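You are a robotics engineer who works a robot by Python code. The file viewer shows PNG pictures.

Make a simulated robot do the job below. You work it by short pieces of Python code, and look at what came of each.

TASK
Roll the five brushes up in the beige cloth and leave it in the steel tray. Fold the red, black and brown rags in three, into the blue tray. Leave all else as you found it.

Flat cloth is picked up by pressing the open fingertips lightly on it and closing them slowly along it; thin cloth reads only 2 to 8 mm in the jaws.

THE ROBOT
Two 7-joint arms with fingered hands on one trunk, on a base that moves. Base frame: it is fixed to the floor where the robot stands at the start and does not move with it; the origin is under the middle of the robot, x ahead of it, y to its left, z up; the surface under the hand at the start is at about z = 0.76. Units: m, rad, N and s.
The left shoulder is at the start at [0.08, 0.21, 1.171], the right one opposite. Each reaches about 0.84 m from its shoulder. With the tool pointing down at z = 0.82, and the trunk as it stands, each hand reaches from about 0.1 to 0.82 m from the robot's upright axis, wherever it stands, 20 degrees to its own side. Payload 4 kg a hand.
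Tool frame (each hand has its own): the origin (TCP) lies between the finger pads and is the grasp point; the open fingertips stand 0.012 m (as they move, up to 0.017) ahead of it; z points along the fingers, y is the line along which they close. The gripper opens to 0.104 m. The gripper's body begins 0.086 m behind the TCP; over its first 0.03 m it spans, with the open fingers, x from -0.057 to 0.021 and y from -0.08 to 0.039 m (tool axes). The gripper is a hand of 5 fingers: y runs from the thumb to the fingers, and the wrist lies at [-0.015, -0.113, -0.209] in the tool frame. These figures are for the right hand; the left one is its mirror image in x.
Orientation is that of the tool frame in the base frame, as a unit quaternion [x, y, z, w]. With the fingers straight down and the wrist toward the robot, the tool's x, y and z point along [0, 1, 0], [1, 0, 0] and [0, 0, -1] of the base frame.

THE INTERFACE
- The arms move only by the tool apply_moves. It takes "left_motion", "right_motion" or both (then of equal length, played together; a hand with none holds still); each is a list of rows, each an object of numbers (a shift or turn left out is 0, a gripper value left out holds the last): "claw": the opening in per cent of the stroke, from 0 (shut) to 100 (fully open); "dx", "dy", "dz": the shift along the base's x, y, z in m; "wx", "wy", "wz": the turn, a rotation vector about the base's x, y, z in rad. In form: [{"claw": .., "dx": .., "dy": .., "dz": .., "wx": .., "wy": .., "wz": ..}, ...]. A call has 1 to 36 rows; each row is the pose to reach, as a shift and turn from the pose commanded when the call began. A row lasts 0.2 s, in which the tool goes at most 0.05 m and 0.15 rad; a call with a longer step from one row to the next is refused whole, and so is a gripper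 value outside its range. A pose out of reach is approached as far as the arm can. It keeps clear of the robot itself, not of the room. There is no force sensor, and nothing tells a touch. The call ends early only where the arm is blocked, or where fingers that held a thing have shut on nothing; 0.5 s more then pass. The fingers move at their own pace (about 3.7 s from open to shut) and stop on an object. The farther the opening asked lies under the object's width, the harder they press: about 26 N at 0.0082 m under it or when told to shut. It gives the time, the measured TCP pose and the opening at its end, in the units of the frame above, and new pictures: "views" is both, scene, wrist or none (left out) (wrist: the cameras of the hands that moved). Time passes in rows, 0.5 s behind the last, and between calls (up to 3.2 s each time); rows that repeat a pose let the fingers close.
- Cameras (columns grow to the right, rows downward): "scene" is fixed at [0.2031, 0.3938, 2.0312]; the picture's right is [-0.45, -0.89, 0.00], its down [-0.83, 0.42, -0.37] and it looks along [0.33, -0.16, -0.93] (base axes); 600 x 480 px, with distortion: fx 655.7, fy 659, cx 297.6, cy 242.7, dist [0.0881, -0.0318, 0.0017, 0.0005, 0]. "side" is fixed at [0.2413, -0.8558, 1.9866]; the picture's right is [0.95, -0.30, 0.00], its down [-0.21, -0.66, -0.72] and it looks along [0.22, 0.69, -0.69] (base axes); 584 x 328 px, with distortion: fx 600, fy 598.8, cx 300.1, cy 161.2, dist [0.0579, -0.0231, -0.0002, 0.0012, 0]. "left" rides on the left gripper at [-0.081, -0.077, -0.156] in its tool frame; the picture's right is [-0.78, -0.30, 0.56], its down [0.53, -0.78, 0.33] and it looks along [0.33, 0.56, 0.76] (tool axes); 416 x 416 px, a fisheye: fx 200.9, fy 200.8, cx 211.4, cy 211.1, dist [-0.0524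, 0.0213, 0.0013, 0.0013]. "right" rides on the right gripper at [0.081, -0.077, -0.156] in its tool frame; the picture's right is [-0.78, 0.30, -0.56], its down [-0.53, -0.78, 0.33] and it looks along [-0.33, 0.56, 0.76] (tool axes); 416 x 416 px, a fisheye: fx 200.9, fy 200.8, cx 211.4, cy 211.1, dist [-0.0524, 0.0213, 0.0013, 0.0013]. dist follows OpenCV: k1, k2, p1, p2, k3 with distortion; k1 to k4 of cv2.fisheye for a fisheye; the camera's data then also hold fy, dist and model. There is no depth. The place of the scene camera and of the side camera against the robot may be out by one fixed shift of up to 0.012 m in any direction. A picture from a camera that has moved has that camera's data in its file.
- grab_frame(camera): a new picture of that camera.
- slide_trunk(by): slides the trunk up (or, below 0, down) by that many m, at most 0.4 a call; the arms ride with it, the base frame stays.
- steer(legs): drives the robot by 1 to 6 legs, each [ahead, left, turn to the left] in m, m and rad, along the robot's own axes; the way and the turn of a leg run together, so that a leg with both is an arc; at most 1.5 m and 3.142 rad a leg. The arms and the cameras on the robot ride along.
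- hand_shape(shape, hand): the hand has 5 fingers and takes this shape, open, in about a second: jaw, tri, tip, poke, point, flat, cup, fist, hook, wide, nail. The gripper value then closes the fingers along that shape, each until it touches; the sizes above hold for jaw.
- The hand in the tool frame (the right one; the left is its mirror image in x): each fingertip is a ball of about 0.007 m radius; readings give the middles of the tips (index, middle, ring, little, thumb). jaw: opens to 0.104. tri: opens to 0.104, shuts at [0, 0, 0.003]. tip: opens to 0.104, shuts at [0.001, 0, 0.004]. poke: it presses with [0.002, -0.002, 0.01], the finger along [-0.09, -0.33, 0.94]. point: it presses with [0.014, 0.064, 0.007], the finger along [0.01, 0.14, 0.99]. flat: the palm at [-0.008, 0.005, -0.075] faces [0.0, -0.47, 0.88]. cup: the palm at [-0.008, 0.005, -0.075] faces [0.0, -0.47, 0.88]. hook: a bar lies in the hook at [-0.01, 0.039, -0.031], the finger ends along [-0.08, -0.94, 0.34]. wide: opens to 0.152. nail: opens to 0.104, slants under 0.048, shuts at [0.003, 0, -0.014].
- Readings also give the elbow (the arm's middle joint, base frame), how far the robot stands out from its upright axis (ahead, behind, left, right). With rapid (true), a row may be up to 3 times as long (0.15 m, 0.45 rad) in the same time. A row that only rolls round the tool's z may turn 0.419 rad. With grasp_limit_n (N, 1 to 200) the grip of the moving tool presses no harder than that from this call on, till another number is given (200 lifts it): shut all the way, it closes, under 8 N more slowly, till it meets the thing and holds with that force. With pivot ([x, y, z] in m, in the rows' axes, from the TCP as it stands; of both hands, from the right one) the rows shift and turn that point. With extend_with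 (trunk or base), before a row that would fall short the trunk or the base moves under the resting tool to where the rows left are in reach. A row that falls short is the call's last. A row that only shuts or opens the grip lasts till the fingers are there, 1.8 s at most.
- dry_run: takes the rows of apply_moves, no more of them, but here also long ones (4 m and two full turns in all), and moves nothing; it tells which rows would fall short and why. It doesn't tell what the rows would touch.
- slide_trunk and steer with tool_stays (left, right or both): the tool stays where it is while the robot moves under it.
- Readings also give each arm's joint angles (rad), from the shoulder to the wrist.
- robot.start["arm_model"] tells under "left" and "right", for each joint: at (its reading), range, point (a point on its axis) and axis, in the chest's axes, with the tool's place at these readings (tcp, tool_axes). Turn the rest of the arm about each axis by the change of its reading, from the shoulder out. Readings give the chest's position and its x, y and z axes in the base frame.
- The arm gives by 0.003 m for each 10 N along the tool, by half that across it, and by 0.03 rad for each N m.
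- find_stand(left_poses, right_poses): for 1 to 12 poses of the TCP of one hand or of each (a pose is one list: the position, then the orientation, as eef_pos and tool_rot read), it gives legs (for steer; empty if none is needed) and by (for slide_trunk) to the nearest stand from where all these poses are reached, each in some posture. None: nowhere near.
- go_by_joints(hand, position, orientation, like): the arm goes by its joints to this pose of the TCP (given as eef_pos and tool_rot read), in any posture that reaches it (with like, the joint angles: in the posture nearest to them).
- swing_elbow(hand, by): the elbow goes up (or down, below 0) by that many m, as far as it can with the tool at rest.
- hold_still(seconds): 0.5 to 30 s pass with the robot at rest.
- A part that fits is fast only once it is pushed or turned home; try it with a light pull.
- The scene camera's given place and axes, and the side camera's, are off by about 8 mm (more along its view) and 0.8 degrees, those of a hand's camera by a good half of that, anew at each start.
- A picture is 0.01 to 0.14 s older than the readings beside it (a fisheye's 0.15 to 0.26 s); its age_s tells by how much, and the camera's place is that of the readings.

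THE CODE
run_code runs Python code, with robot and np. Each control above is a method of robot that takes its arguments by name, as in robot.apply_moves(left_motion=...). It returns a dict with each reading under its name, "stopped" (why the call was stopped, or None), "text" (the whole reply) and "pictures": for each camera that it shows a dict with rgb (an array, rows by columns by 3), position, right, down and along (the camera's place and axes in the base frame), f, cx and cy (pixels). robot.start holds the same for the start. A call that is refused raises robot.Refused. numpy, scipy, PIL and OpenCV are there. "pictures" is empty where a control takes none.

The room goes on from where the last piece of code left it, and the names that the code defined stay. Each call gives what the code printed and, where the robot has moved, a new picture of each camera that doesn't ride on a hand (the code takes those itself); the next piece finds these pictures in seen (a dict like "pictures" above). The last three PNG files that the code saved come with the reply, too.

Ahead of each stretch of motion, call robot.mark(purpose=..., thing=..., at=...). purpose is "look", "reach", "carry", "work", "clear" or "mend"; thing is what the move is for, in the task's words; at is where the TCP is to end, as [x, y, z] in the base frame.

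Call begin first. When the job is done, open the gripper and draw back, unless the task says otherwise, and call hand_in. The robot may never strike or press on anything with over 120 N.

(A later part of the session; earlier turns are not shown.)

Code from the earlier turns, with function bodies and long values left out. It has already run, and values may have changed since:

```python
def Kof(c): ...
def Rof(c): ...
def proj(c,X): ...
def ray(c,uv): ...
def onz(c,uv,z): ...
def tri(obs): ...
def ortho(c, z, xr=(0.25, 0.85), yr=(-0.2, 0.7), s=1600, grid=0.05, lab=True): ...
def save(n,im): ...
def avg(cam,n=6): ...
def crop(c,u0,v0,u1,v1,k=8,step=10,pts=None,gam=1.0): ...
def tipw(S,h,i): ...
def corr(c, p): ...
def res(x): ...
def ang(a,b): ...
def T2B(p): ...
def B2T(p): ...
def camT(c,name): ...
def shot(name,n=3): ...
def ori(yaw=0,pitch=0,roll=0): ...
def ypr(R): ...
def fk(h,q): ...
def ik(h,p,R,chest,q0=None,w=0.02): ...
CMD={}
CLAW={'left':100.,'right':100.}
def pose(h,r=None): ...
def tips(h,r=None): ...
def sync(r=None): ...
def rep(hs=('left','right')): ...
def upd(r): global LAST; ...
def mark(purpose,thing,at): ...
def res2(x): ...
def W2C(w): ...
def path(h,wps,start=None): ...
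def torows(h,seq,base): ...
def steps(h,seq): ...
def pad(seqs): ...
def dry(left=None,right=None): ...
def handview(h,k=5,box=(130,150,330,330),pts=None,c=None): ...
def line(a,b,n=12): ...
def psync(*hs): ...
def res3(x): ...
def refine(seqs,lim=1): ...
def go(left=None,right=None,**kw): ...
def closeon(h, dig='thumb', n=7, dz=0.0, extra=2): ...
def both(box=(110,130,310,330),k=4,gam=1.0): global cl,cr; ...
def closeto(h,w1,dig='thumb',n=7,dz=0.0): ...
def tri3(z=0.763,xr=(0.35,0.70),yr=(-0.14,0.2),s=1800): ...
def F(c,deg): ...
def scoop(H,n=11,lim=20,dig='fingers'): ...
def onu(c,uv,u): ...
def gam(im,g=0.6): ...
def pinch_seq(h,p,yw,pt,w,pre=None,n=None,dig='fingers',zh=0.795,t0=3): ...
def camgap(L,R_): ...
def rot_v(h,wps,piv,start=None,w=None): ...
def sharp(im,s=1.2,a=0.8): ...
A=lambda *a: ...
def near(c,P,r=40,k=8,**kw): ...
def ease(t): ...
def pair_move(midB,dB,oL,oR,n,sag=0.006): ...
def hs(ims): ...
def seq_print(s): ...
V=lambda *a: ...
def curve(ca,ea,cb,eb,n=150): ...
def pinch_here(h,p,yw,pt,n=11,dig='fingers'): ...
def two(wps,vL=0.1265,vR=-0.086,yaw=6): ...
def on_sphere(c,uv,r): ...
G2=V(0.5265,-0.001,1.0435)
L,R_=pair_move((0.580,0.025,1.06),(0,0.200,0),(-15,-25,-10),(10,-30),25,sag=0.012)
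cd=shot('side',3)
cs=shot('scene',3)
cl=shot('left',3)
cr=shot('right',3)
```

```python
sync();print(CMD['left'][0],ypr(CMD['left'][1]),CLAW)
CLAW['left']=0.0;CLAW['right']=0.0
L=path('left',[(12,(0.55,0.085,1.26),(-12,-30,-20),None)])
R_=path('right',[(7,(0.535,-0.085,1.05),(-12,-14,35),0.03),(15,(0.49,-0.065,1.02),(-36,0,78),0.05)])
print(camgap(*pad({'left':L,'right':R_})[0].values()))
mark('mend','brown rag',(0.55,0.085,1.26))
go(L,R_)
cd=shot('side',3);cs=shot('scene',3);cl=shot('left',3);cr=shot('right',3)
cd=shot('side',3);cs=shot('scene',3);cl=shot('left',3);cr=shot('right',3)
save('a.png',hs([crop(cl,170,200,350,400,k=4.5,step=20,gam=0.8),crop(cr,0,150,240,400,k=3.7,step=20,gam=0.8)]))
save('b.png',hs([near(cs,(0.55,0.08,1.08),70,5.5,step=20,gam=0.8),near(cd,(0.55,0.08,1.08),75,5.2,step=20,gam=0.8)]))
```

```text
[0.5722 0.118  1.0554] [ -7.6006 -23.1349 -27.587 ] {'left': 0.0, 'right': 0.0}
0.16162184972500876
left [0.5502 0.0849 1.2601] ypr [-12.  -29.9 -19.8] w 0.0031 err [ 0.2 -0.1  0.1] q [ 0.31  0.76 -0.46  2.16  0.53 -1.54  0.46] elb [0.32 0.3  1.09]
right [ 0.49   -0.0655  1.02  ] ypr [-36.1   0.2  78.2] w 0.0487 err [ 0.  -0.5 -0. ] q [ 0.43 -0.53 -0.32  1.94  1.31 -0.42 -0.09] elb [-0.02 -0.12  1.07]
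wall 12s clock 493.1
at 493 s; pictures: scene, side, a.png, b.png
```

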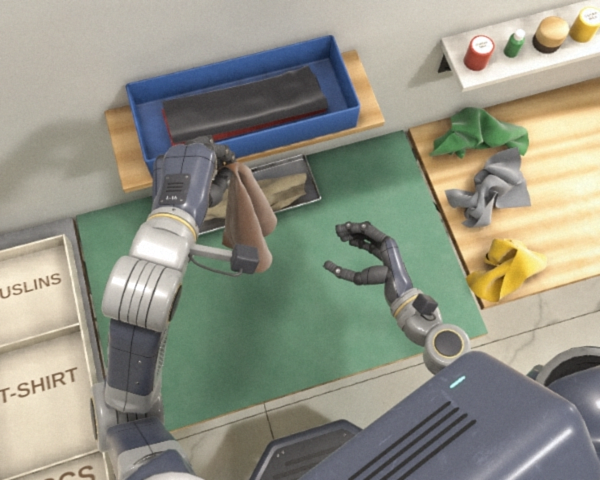

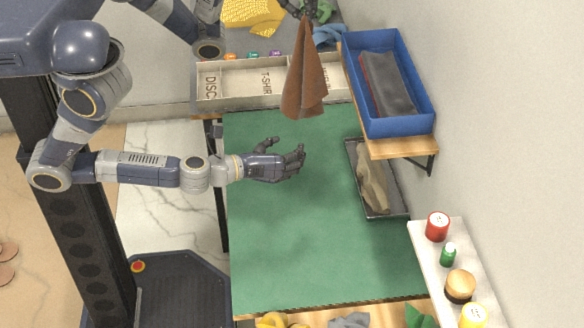

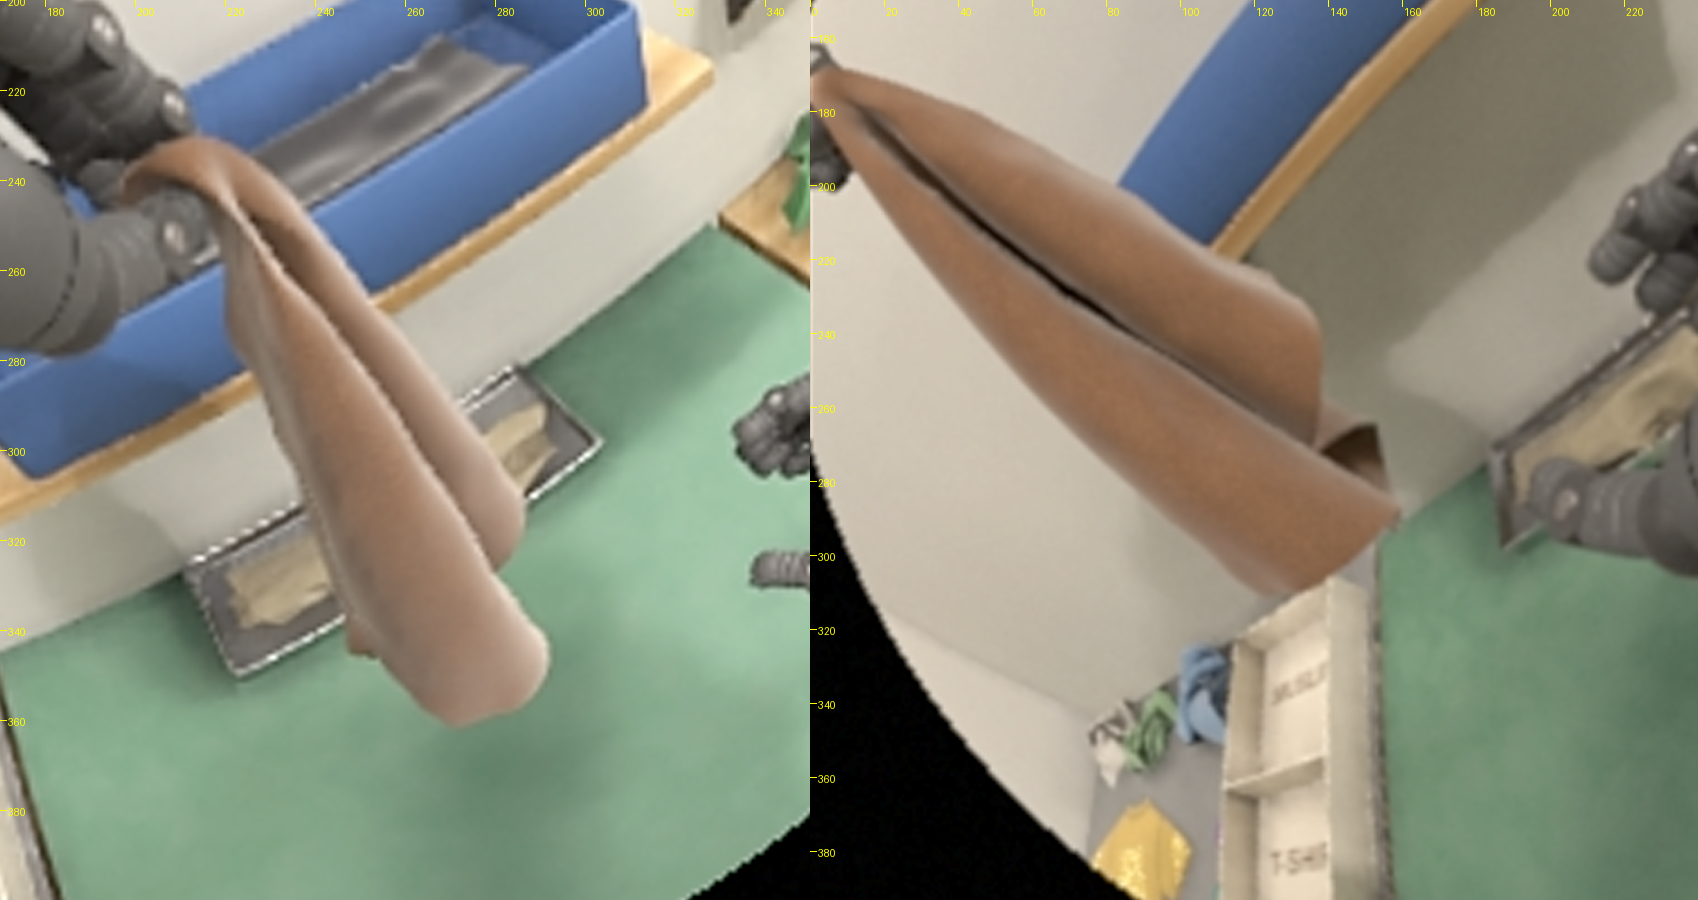

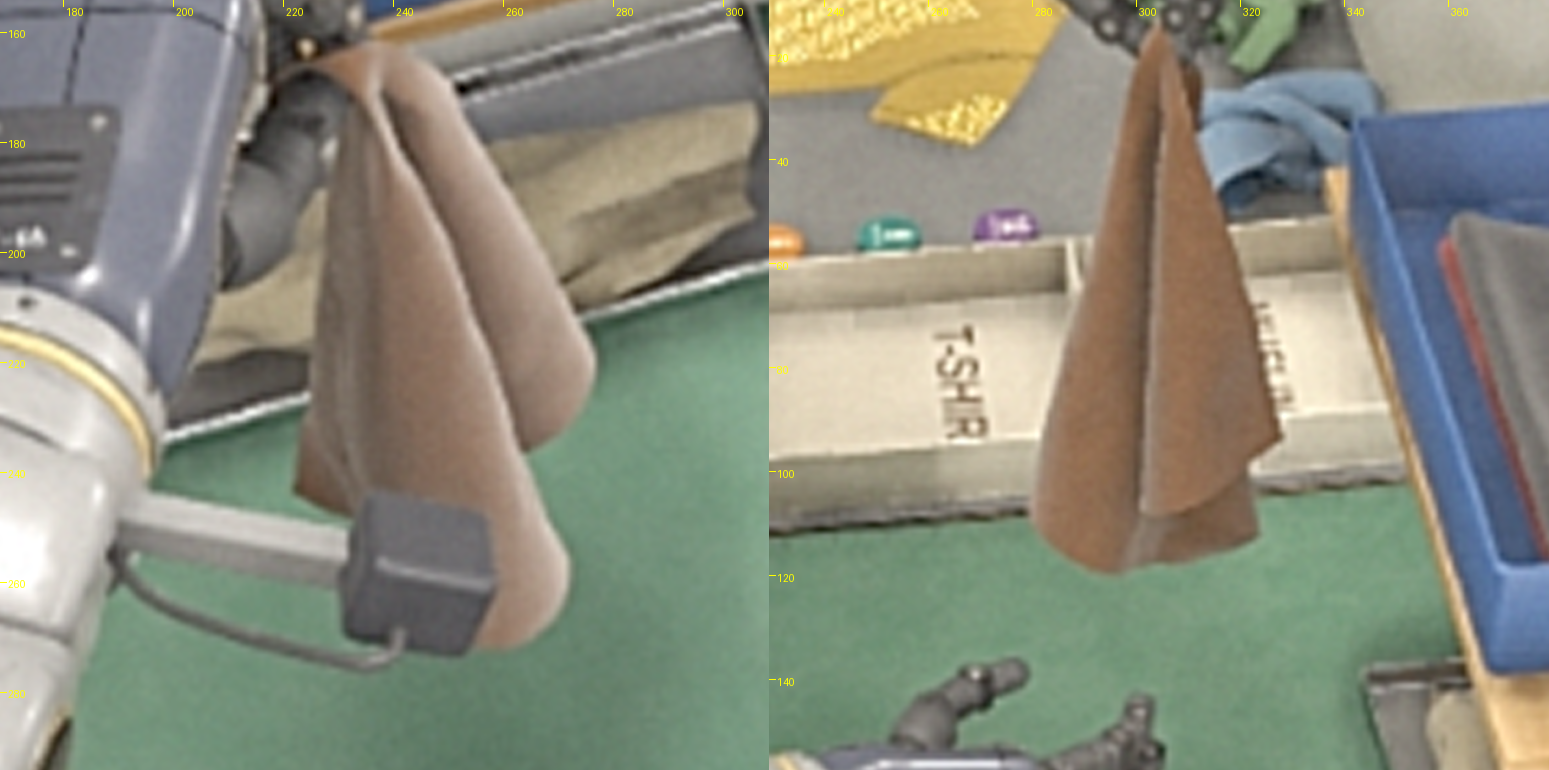

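```python
cl=shot('left',6);cr=shot('right',6);cd=shot('side',6);cs=shot('scene',5)
save('a.png',hs([crop(sharp(cl['rgb']),215,280,305,370,k=10,step=10,gam=0.75),crop(sharp(cr['rgb']),85,220,175,320,k=9,step=10,gam=0.75)]))
save('b.png',hs([crop(sharp(cd['rgb']),270,60,340,130,k=12,step=10,gam=0.75),crop(sharp(cs['rgb']),210,200,290,280,k=10.5,step=10,gam=0.75)]))
```

```text
at 493 s; pictures: a.png, b.png
```

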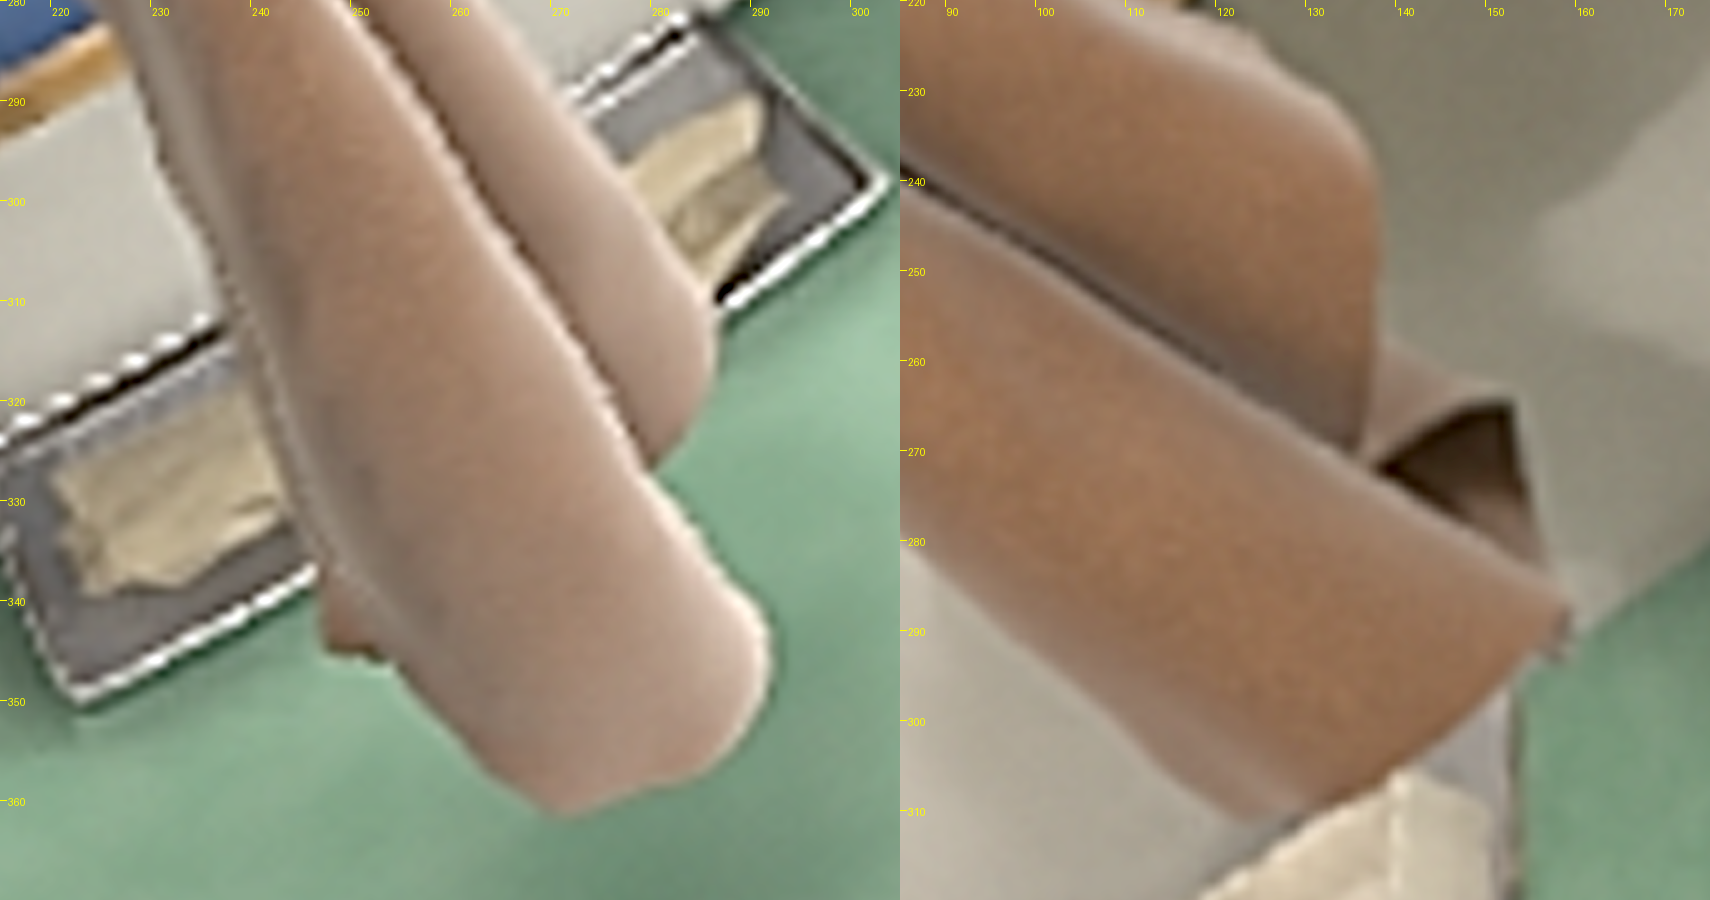

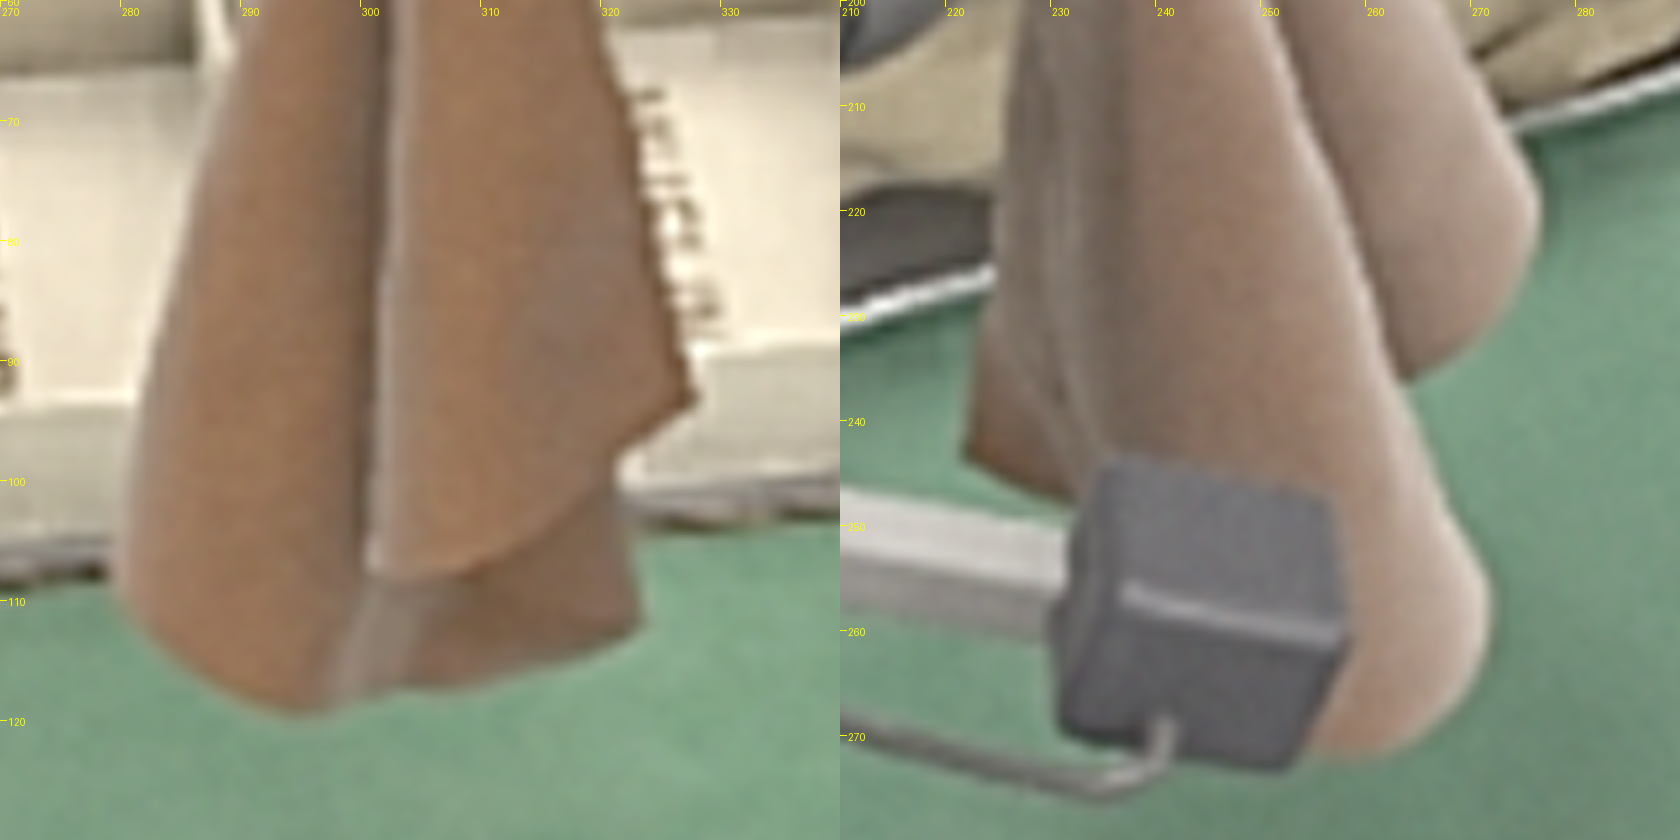

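```python
print('near corner',tri([(cl,A(271.5,361.7)),(cr,A(123,311.3))]),tri([(cl,A(271.5,361.7)),(cr,A(123,311.3)),(cd,A(279.3,108))]))
print('diag',tri([(cl,A(247.2,344.5)),(cs,A(221.7,243.3))]),tri([(cl,A(247.2,344.5)),(cr,A(158,293))]))
print('far corner',tri([(cd,A(328.2,93.3)),(cr,A(124,223.5))]))
print('far mid fold',tri([(cd,A(323.5,112)),(cr,A(153,264.5))]))
X=curve(cl,[(277,360),(284,357.5),(289,353),(291.7,346)],cr,[(123,311.3),(130,309.5),(138,305.5),(146,299.5),(153,293),(159.5,288)])
X=curve(cl,[(281,326),(285,320),(286.6,314)],cr,[(136,270),(137.5,260),(138.5,250),(138.3,240),(135,233),(128,228),(124,223.5)])
X=curve(cl,[(263,356),(255,346),(247,333),(238,312),(231,295)],cr,[(123,311.3),(115,307),(105,297),(95,290),(85,280),(70,265),(55,248),(40,230)])
```

```text
near corner (array([0.4898, 0.0891, 1.0273]), [0.0007, 0.0007]) (array([0.4892, 0.0858, 1.0199]), [0.0041, 0.0082, 0.0109])
diag (array([0.5724, 0.1123, 0.9681]), [0.0002, 0.0002]) (array([0.5795, 0.1144, 0.9479]), [0.0021, 0.0021])
far corner (array([0.6044, 0.0444, 1.0731]), [0.0006, 0.0006])
far mid fold (array([0.5998, 0.0778, 0.9876]), [0.0, 0.0])
(277, 360) [123.2 311.2] [0.4853 0.0803 1.0313] [0.0, 0.0]
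(284, 357.5) [127.7 310.1] [0.4823 0.0686 1.031 ] [0.0, 0.0]
(289, 353) [136.8 306.1] [0.4862 0.057  1.025 ] [0.0, 0.0]
(291.7, 346) [147.8 297.8] [0.4973 0.0452 1.0168] [0.0001, 0.0001]
(281, 326) [136.7 265.6] [0.5363 0.0417 1.0397] [0.0001, 0.0001]
(285, 320) [137.7 257.5] [0.5392 0.0307 1.0458] [0.0001, 0.0001]
(286.6, 314) [138.5 248.7] [0.5455 0.0227 1.0511] [0.0, 0.0]
(263, 356) [109. 301.] [0.5006 0.0959 1.0471] [0.0001, 0.0001]
(255, 346) [ 88.8 283.8] [0.5113 0.0976 1.0807] [0.0001, 0.0001]
(247, 333) [ 68.9 263.7] [0.5215 0.0967 1.1166] [0.0001, 0.0001]
(238, 312) [ 46.3 237.6] [0.532  0.0921 1.1616] [0.0001, 0.0001]
(231, 295) [ 40. 230.] [0.5425 0.0924 1.179 ] [0.0063, 0.0063]
at 493 s; pictures: none, as the robot has not moved
```

```python
G=V(0.492,0.077,1.043)
for o in [(-15,20,150),(-15,20,143),(-10,25,152)]:
    R=ori(*o);z=R.apply([0,0,1]);pre=G-0.028*z-V(0.002,0,0.016)
    R_=path('right',[(8,(0.465,0.015,0.985),(-24,10,120),None),(15,pre,o,0.03),(19,G,None,None)])
    print(o,'z',np.round(z,2),'y',np.round(R.apply([0,1,0]),2),np.round(pre,3),np.round(pre+R.apply([-0.015,-0.113,-0.209]),3),'cam',np.round(G+R.apply([0.081,-0.077,-0.156]),3));dry(None,R_)
```

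```text
(-15, 20, 150) z [0.42 0.41 0.81] y [ 0.91 -0.24 -0.34] [0.478 0.066 1.004] [0.29  0.021 0.866] cam [ 0.353 -0.039  0.98 ]
{'right': array([0.015, 0.126])} 19
every row is in reach
right fingertips at the last pose, as now bent (base frame): [[0.579, 0.267, 1.038], [0.582, 0.282, 1.03], [0.584, 0.295, 1.019], [0.583, 0.302, 1.002], [0.524, 0.298, 1.057]]
(-15, 20, 143) z [0.42 0.51 0.75] y [ 0.91 -0.24 -0.34] [0.478 0.063 1.006] [ 0.288 -0.004  0.879] cam [ 0.356 -0.051  0.998]
{'right': array([0.015, 0.128])} 19
every row is in reach
right fingertips at the last pose, as now bent (base frame): [[0.579, 0.268, 1.039], [0.582, 0.281, 1.029], [0.583, 0.294, 1.016], [0.58, 0.299, 0.999], [0.524, 0.298, 1.057]]
(-10, 25, 152) z [0.45 0.4  0.8 ] y [ 0.89 -0.16 -0.42] [0.477 0.066 1.005] [0.282 0.014 0.879] cam [ 0.357 -0.046  0.985]
{'right': array([0.015, 0.126])} 19
every row is in reach
right fingertips at the last pose, as now bent (base frame): [[0.58, 0.27, 1.035], [0.582, 0.285, 1.028], [0.582, 0.299, 1.018], [0.579, 0.307, 1.001], [0.524, 0.295, 1.06]]
at 493 s; pictures: scene, side
```

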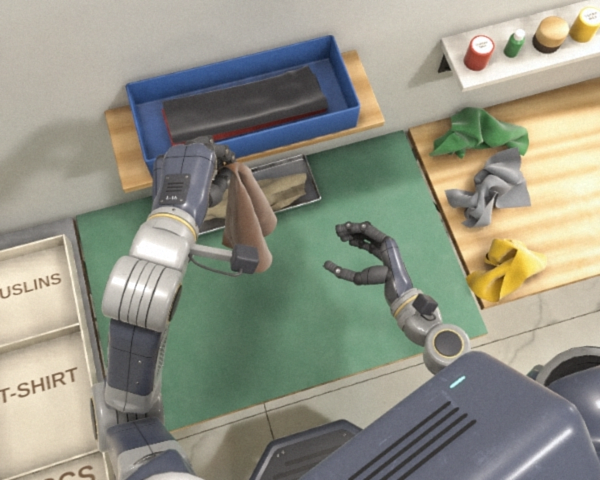

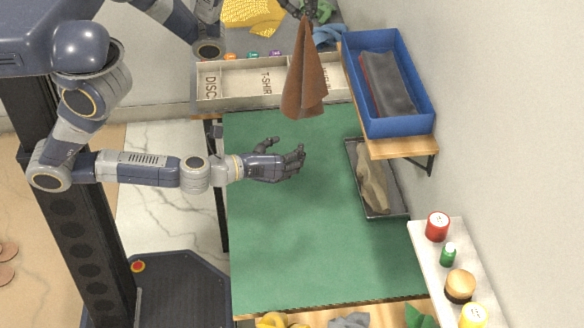

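```python
o=(-15,20,148);R=ori(*o);z=R.apply([0,0,1]);pre=G-0.028*z-V(0.002,-0.002,0.016)
R_=path('right',[(8,(0.465,0.02,0.985),(-24,10,120),None),(15,pre,o,0.03)])
mark('mend','brown rag, second corner',G)
go(None,R_)
cs=shot('scene',3);cd=shot('side',3);cl=shot('left',3);cr=shot('right',3)
save('a.png',hs([crop(cl,210,270,350,410,k=6,step=10,gam=0.75),crop(cr,130,170,280,310,k=6,step=10,gam=0.75)]))
print(np.round(tips('right'),4))
```

```text
right [0.478  0.0679 1.005 ] ypr [-15.3  20.1 147.7] w 0.0310 err [-0.3  1.1  0.3] q [ 1.26 -0.55 -1.09  0.94  2.49 -1.22 -0.63] elb [ 0.07 -0.03  1.07]
wall 11s clock 496.9
[[0.4997 0.0593 1.0031]
 [0.5002 0.0737 0.9954]
 [0.4994 0.0868 0.984 ]
 [0.4972 0.094  0.965 ]
 [0.4594 0.075  1.0148]]
at 497 s; pictures: scene, side, a.png
```

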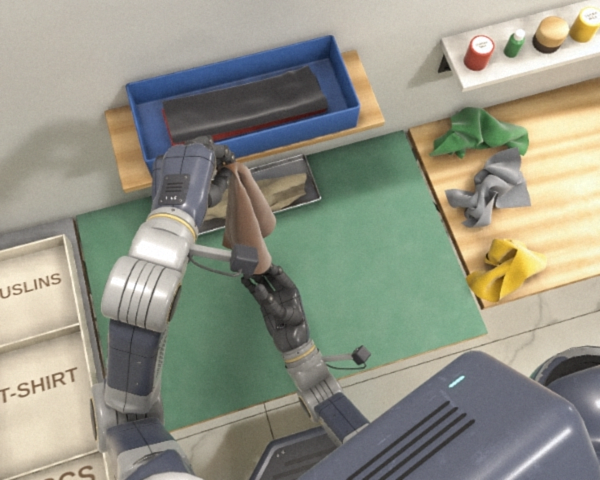

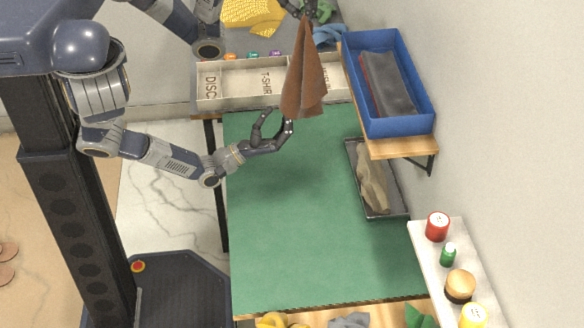

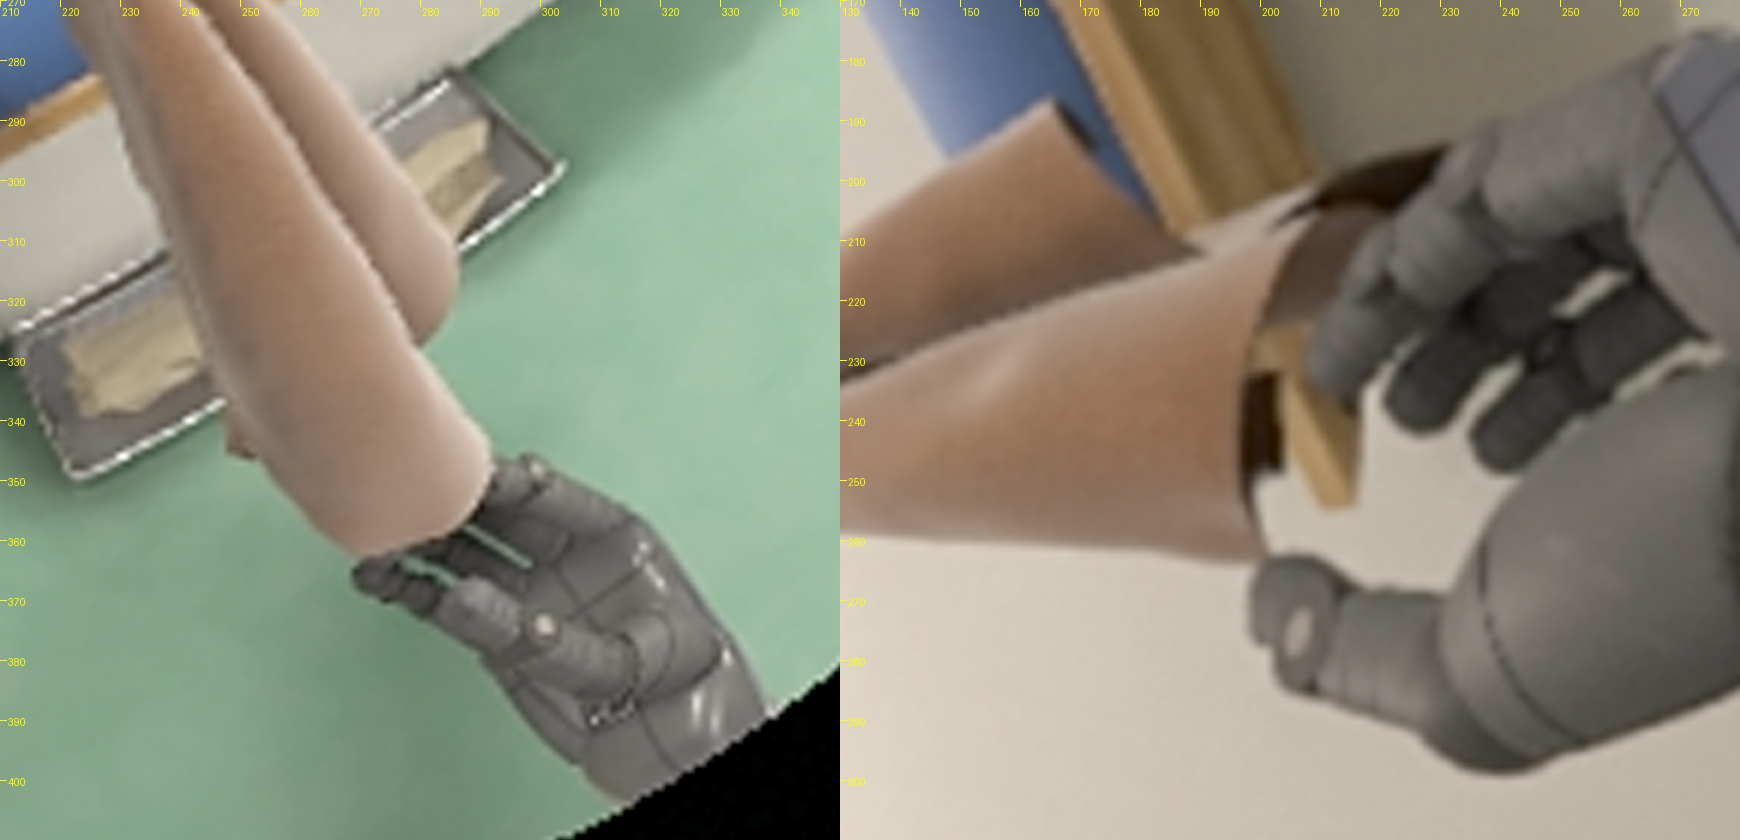

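```python
C,e=tri([(cr,A(200.7,263.3)),(cl,A(270,362.7))]);print('corner',C,e)
X=curve(cr,[(198,255),(196.7,245),(197.3,232),(200,221),(205,208)],cl,[(270,362.7),(277,361),(284,358.5),(289,354.5),(292,348),(291,342),(286,336)])
G2=C+V(0.002,-0.014,0.016);print(G2)
R_=path('right',[(2,(0.486,0.073,1.021),None,None),(5,G2,None,0.028)])
go(None,R_)
cs=shot('scene',2);cl=shot('left',3);cr=shot('right',3)
save('a.png',hs([crop(cl,210,270,350,410,k=6,step=10,gam=0.75),crop(cr,130,170,280,310,k=6,step=10,gam=0.75)]))
print(proj(cl,pose('right')[0][None]),proj(cr,pose('right')[0][None]))
```

```text
corner [0.4886 0.0922 1.0304] [0.0007, 0.0007]
(198, 255) [281.6 359.4] [0.4835 0.0737 1.0252] [0.0, 0.0]
(196.7, 245) [287.7 355.5] [0.4845 0.0614 1.0213] [0.0, 0.0]
(197.3, 232) [290.9 350.4] [0.4909 0.0514 1.017 ] [0.0001, 0.0001]
(200, 221) [291.7 346.1] [0.4987 0.0451 1.0125] [0.0001, 0.0001]
(205, 208) [289.6 340.3] [0.5133 0.041  1.007 ] [0.0001, 0.0001]
[0.4906 0.0782 1.0464]
right [0.491  0.0782 1.0464] ypr [-15.1  20.2 148.2] w 0.0301 err [0.4 0.  0. ] q [ 1.27 -0.66 -1.05  1.1   2.37 -1.13 -0.56] elb [ 0.06 -0.01  1.09]
wall 9s clock 498.9
[[275.7179 354.6732]] [[214.4041 250.5168]]
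at 499 s; pictures: scene, side, a.png
```

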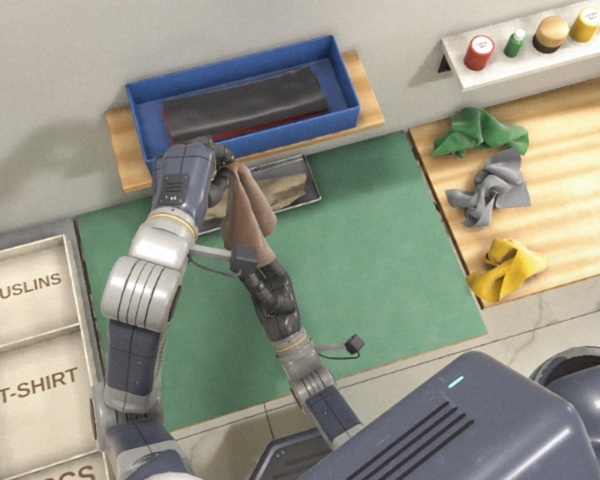

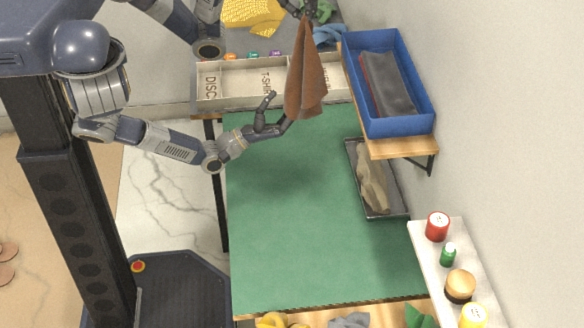

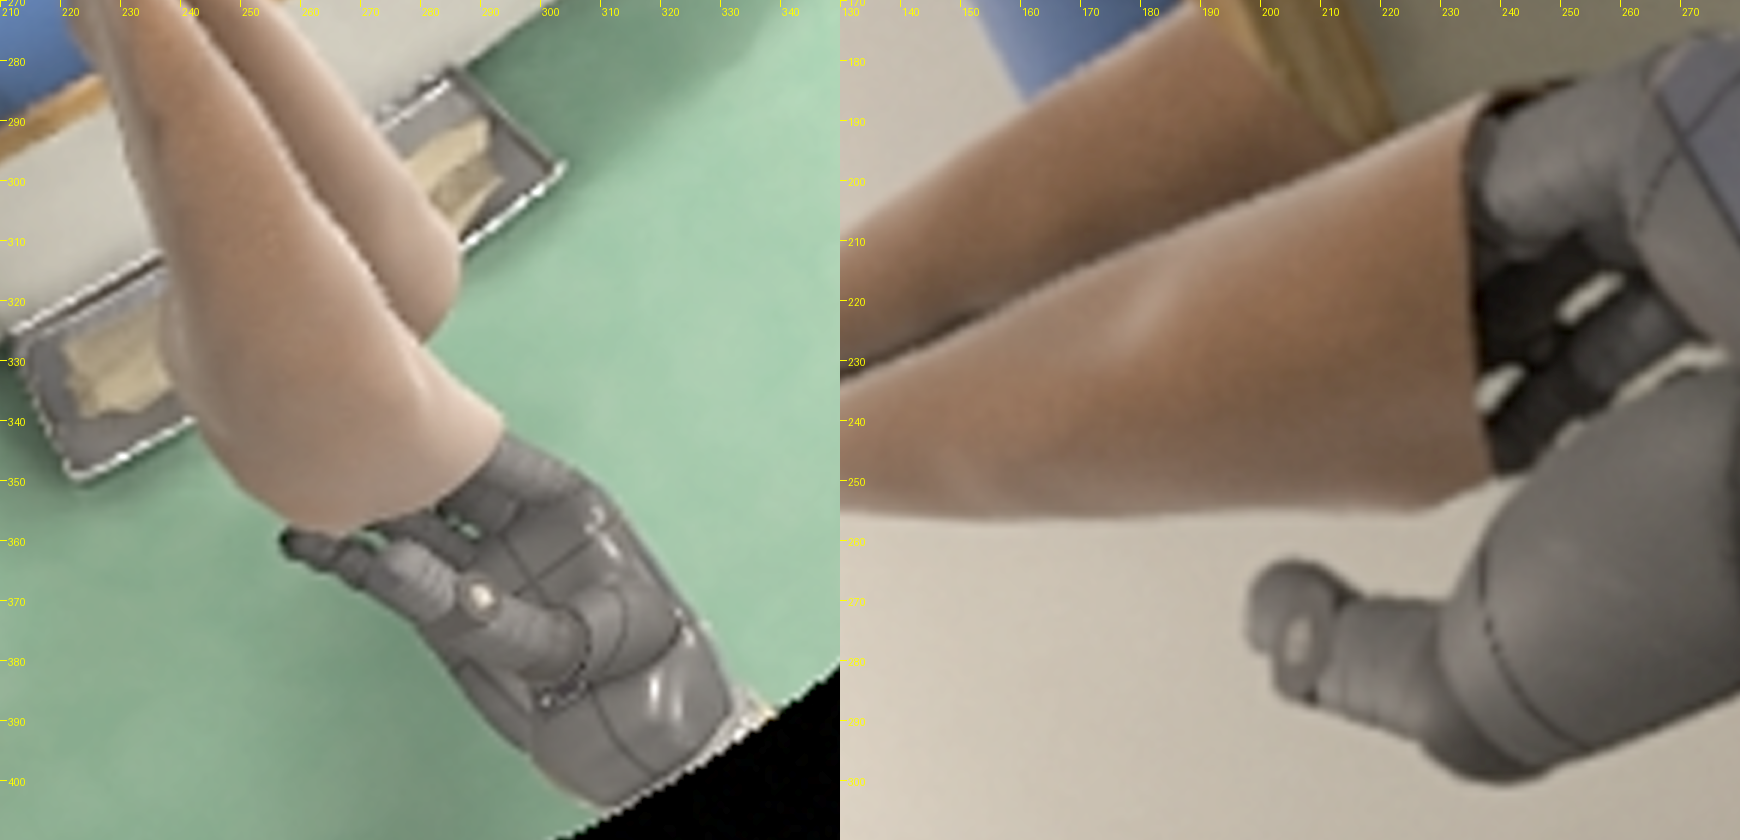

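```python
cl=shot('left',6);cr=shot('right',6);cs=shot('scene',4)
save('a.png',hs([crop(sharp(cl['rgb']),225,305,305,385,k=11,step=10,gam=0.75),crop(sharp(cr['rgb']),180,195,260,275,k=11,step=10,gam=0.75)]))
EL=[(293.5,342),(290,348),(283,353),(274,356.5),(264,358.7),(256,356.5),(250,352),(243,343),(238,333),(236.5,322),(236,310)]
X=curve(cr,[(235,205),(235.5,220),(236.3,235),(237.5,244),(239,250),(233,252.5),(227,255),(210,255),(190,255.5),(165,256.5)],cl,EL)
print(np.round(tips('right'),4))
save('b.png',near(cs,(0.50,0.08,1.06),45,10,step=10,gam=0.75))
```

```text
(235, 205) [292.1 344.4] [0.5007 0.043  1.0147] [0.0001, 0.0001]
(235.5, 220) [288.1 349.4] [0.4956 0.0543 1.0181] [0.0, 0.0]
(236.3, 235) [280.5 354. ] [0.4948 0.0699 1.0223] [0.0001, 0.0001]
(237.5, 244) [273.8 356.5] [0.4965 0.0819 1.0249] [0.0001, 0.0001]
(239, 250) [266.4 358.2] [0.5006 0.0938 1.0268] [0.0001, 0.0001]
(233, 252.5) [266.4 358.2] [0.4987 0.0937 1.0329] [0.0, 0.0]
(227, 255) [267.1 358. ] [0.4963 0.0927 1.0389] [0.0001, 0.0001]
(210, 255) [275.6 355.9] [0.4877 0.0796 1.0511] [0.0, 0.0]
(190, 255.5) [283.4 352.7] [0.4805 0.0681 1.0654] [0.0001, 0.0001]
(165, 256.5) [237.3 328. ] [0.5305 0.105  1.1284] [0.0001, 0.0001]
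[[0.5115 0.0694 1.0454]
 [0.5117 0.0842 1.037 ]
 [0.5117 0.0967 1.0254]
 [0.5093 0.1039 1.0071]
 [0.4723 0.0852 1.0562]]
at 499 s; pictures: a.png, b.png
```

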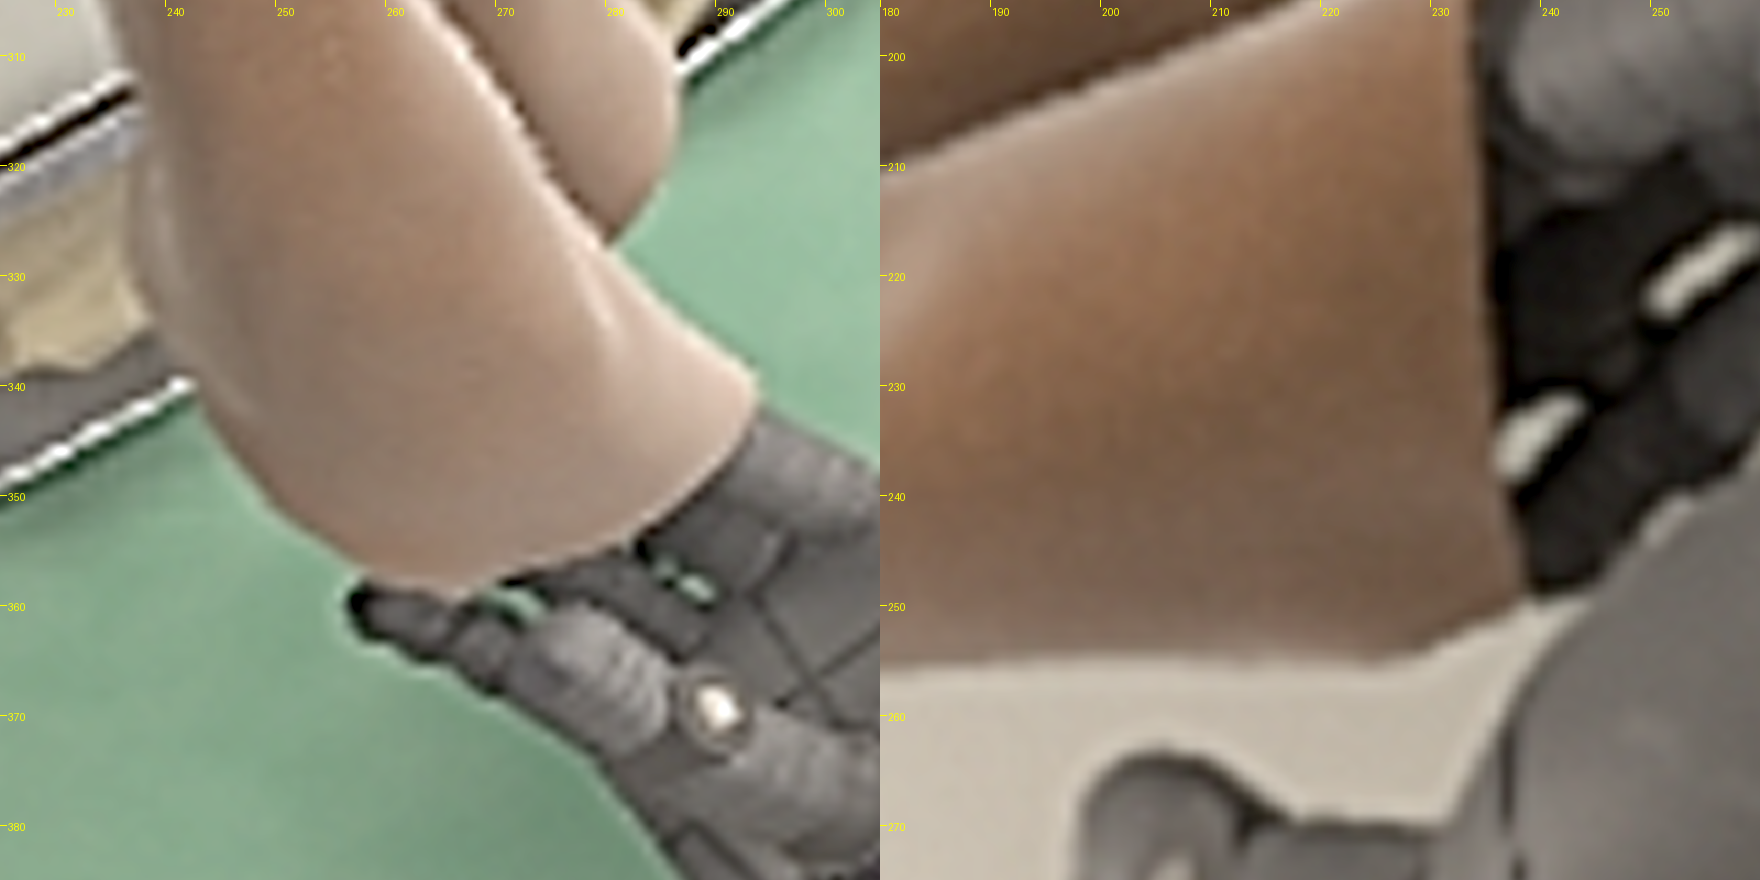

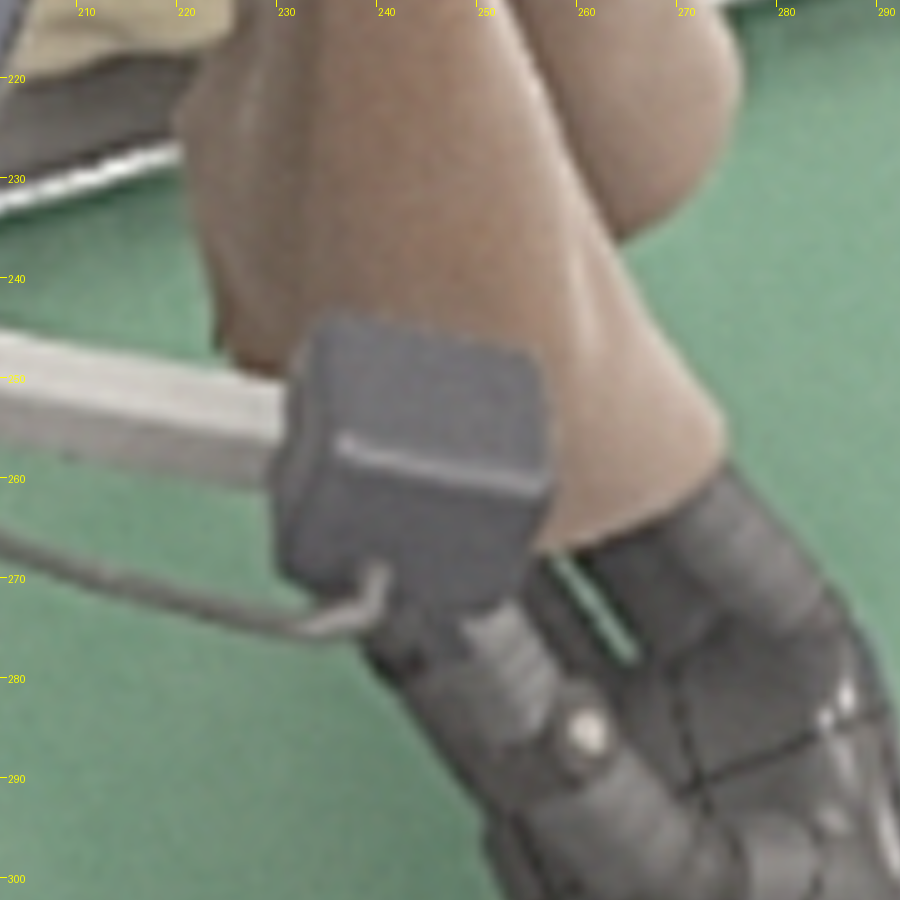

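```python
R_=path('right',[(3,(0.496,0.082,1.043),None,0.013),(6,(0.497,0.082,1.043),None,0.0)])
go(None,R_,grasp_limit_n=15)
cl=shot('left',3);cr=shot('right',3)
save('a.png',hs([crop(cl,210,270,350,410,k=6,step=10,gam=0.75),crop(cr,130,170,280,310,k=6,step=10,gam=0.75)]))
print('dist',np.linalg.norm(pose('left')[0]-pose('right')[0]))
L,R_=pair_move((0.580,0.025,1.06),(0,0.180,0),(-12,-28,-20),(15,-22,20),25,sag=0.020)
dry(L,R_);print(camgap(L,R_))
for a,b in list(zip(L,R_))[::3]: print(np.round(a[0],3),np.round(b[0],3),np.round(np.linalg.norm(a[0]-b[0]),3),np.round(ypr(b[1])))
```

```text
right [0.497  0.0819 1.0436] ypr [-15.1  20.2 148.2] w 0.0068 err [ 0.  -0.1  0.6] q [ 1.31 -0.66 -1.08  1.06  2.36 -1.13 -0.57] elb [ 0.07 -0.01  1.09]
wall 11s clock 501.5
dist 0.22296578212811036
{'left': array([0.012, 0.002]), 'right': array([0.011, 0.139])} 25
every row is in reach
left fingertips at the last pose, as now bent (base frame): [[0.65, 0.295, 1.063], [0.657, 0.31, 1.058], [0.662, 0.327, 1.053], [0.668, 0.344, 1.06], [0.643, 0.306, 1.058]]
right fingertips at the last pose, as now bent (base frame): [[0.62, 0.136, 1.062], [0.621, 0.12, 1.056], [0.621, 0.103, 1.052], [0.621, 0.084, 1.058], [0.609, 0.129, 1.058]]
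0.20327339000970876
[0.55  0.086 1.259] [0.497 0.081 1.043] 0.223 [-15.  20. 147.]
[0.553 0.092 1.249] [0.502 0.067 1.041] 0.216 [-17.  16. 139.]
[0.557 0.104 1.228] [0.511 0.041 1.04 ] 0.204 [-18.   9. 125.]
[0.562 0.114 1.198] [0.524 0.012 1.041] 0.19 [-17.  -1. 106.]
[0.568 0.12  1.162] [ 0.539 -0.015  1.044] 0.18 [-12. -11.  84.]
[0.573 0.121 1.125] [ 0.554 -0.037  1.049] 0.177 [ -4. -19.  62.]
[0.577 0.12  1.093] [ 0.567 -0.053  1.054] 0.177 [  5. -22.  41.]
[0.579 0.117 1.069] [ 0.576 -0.062  1.058] 0.179 [ 12. -22.  26.]
[0.58  0.115 1.06 ] [ 0.58  -0.065  1.06 ] 0.18 [ 15. -22.  20.]
at 503 s; pictures: scene, side, a.png
```

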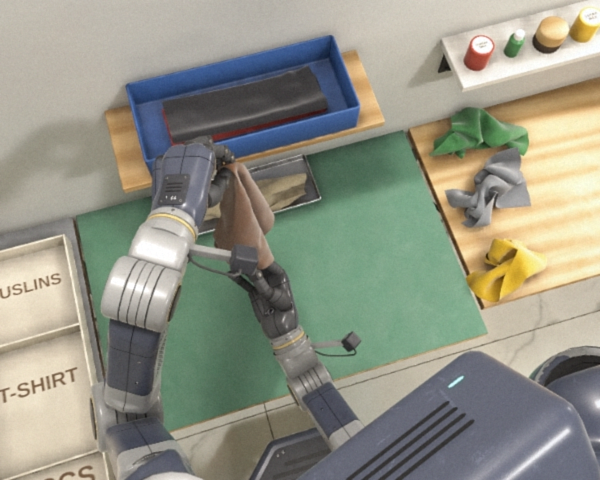

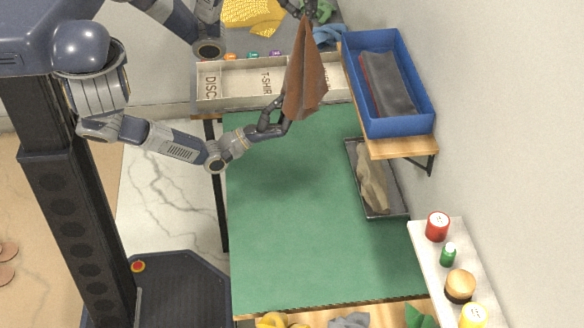

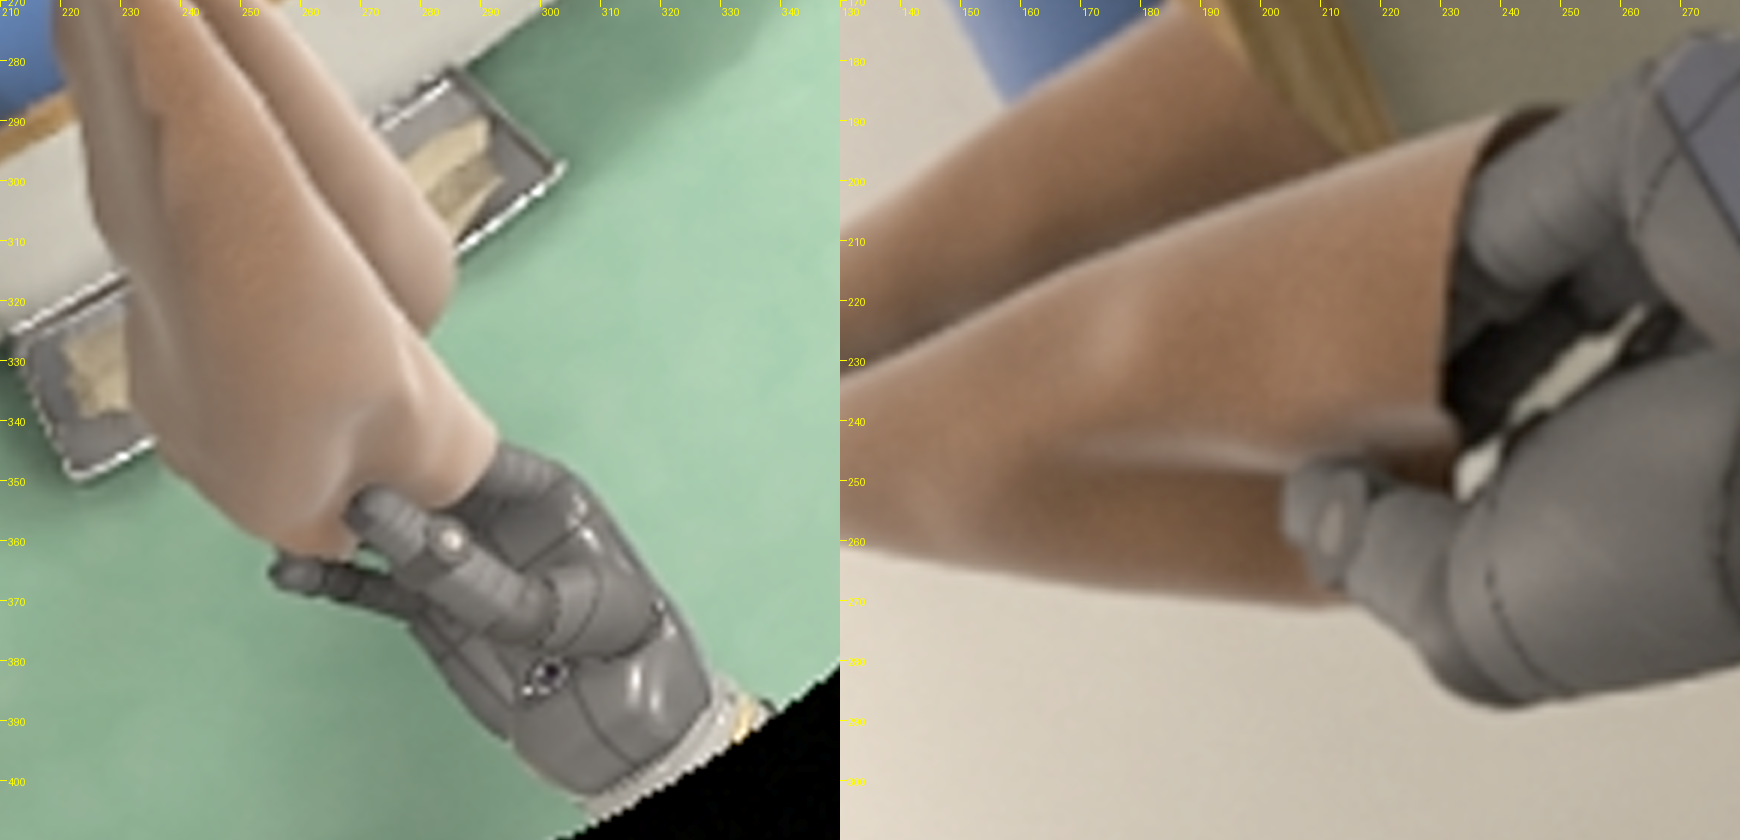

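```python
mark('work','brown rag',R_[-1][0])
go(L,R_,grasp_limit_n=15)
cd=shot('side',3);cs=shot('scene',3);cl=shot('left',3);cr=shot('right',3)
cd=shot('side',3);cs=shot('scene',3)
save('a.png',hs([crop(cl,170,130,416,400,k=3.6,step=20,gam=0.8),crop(cr,6,130,252,400,k=3.6,step=20,gam=0.8)]))
save('b.png',hs([near(cs,(0.58,0.025,0.98),80,5,step=20,gam=0.8),near(cd,(0.58,0.025,0.98),80,5,step=20,gam=0.8)]))
```

```text
left [0.5795 0.115  1.0603] ypr [-12.2 -27.8 -19.8] w 0.0019 err [-0.5 -0.   0.3] q [ 0.47  0.14 -0.48  1.93  0.59 -0.98 -0.16] elb [0.15 0.25 1.02]
right [ 0.5802 -0.0656  1.0601] ypr [ 14.9 -22.   20.2] w 0.0019 err [ 0.2 -0.6  0.1] q [ 0.77  0.35 -0.9   1.88  0.65 -1.04  0.03] elb [ 0.19 -0.26  1.03]
wall 26s clock 508.1
at 510 s; pictures: scene, side, a.png, b.png
```

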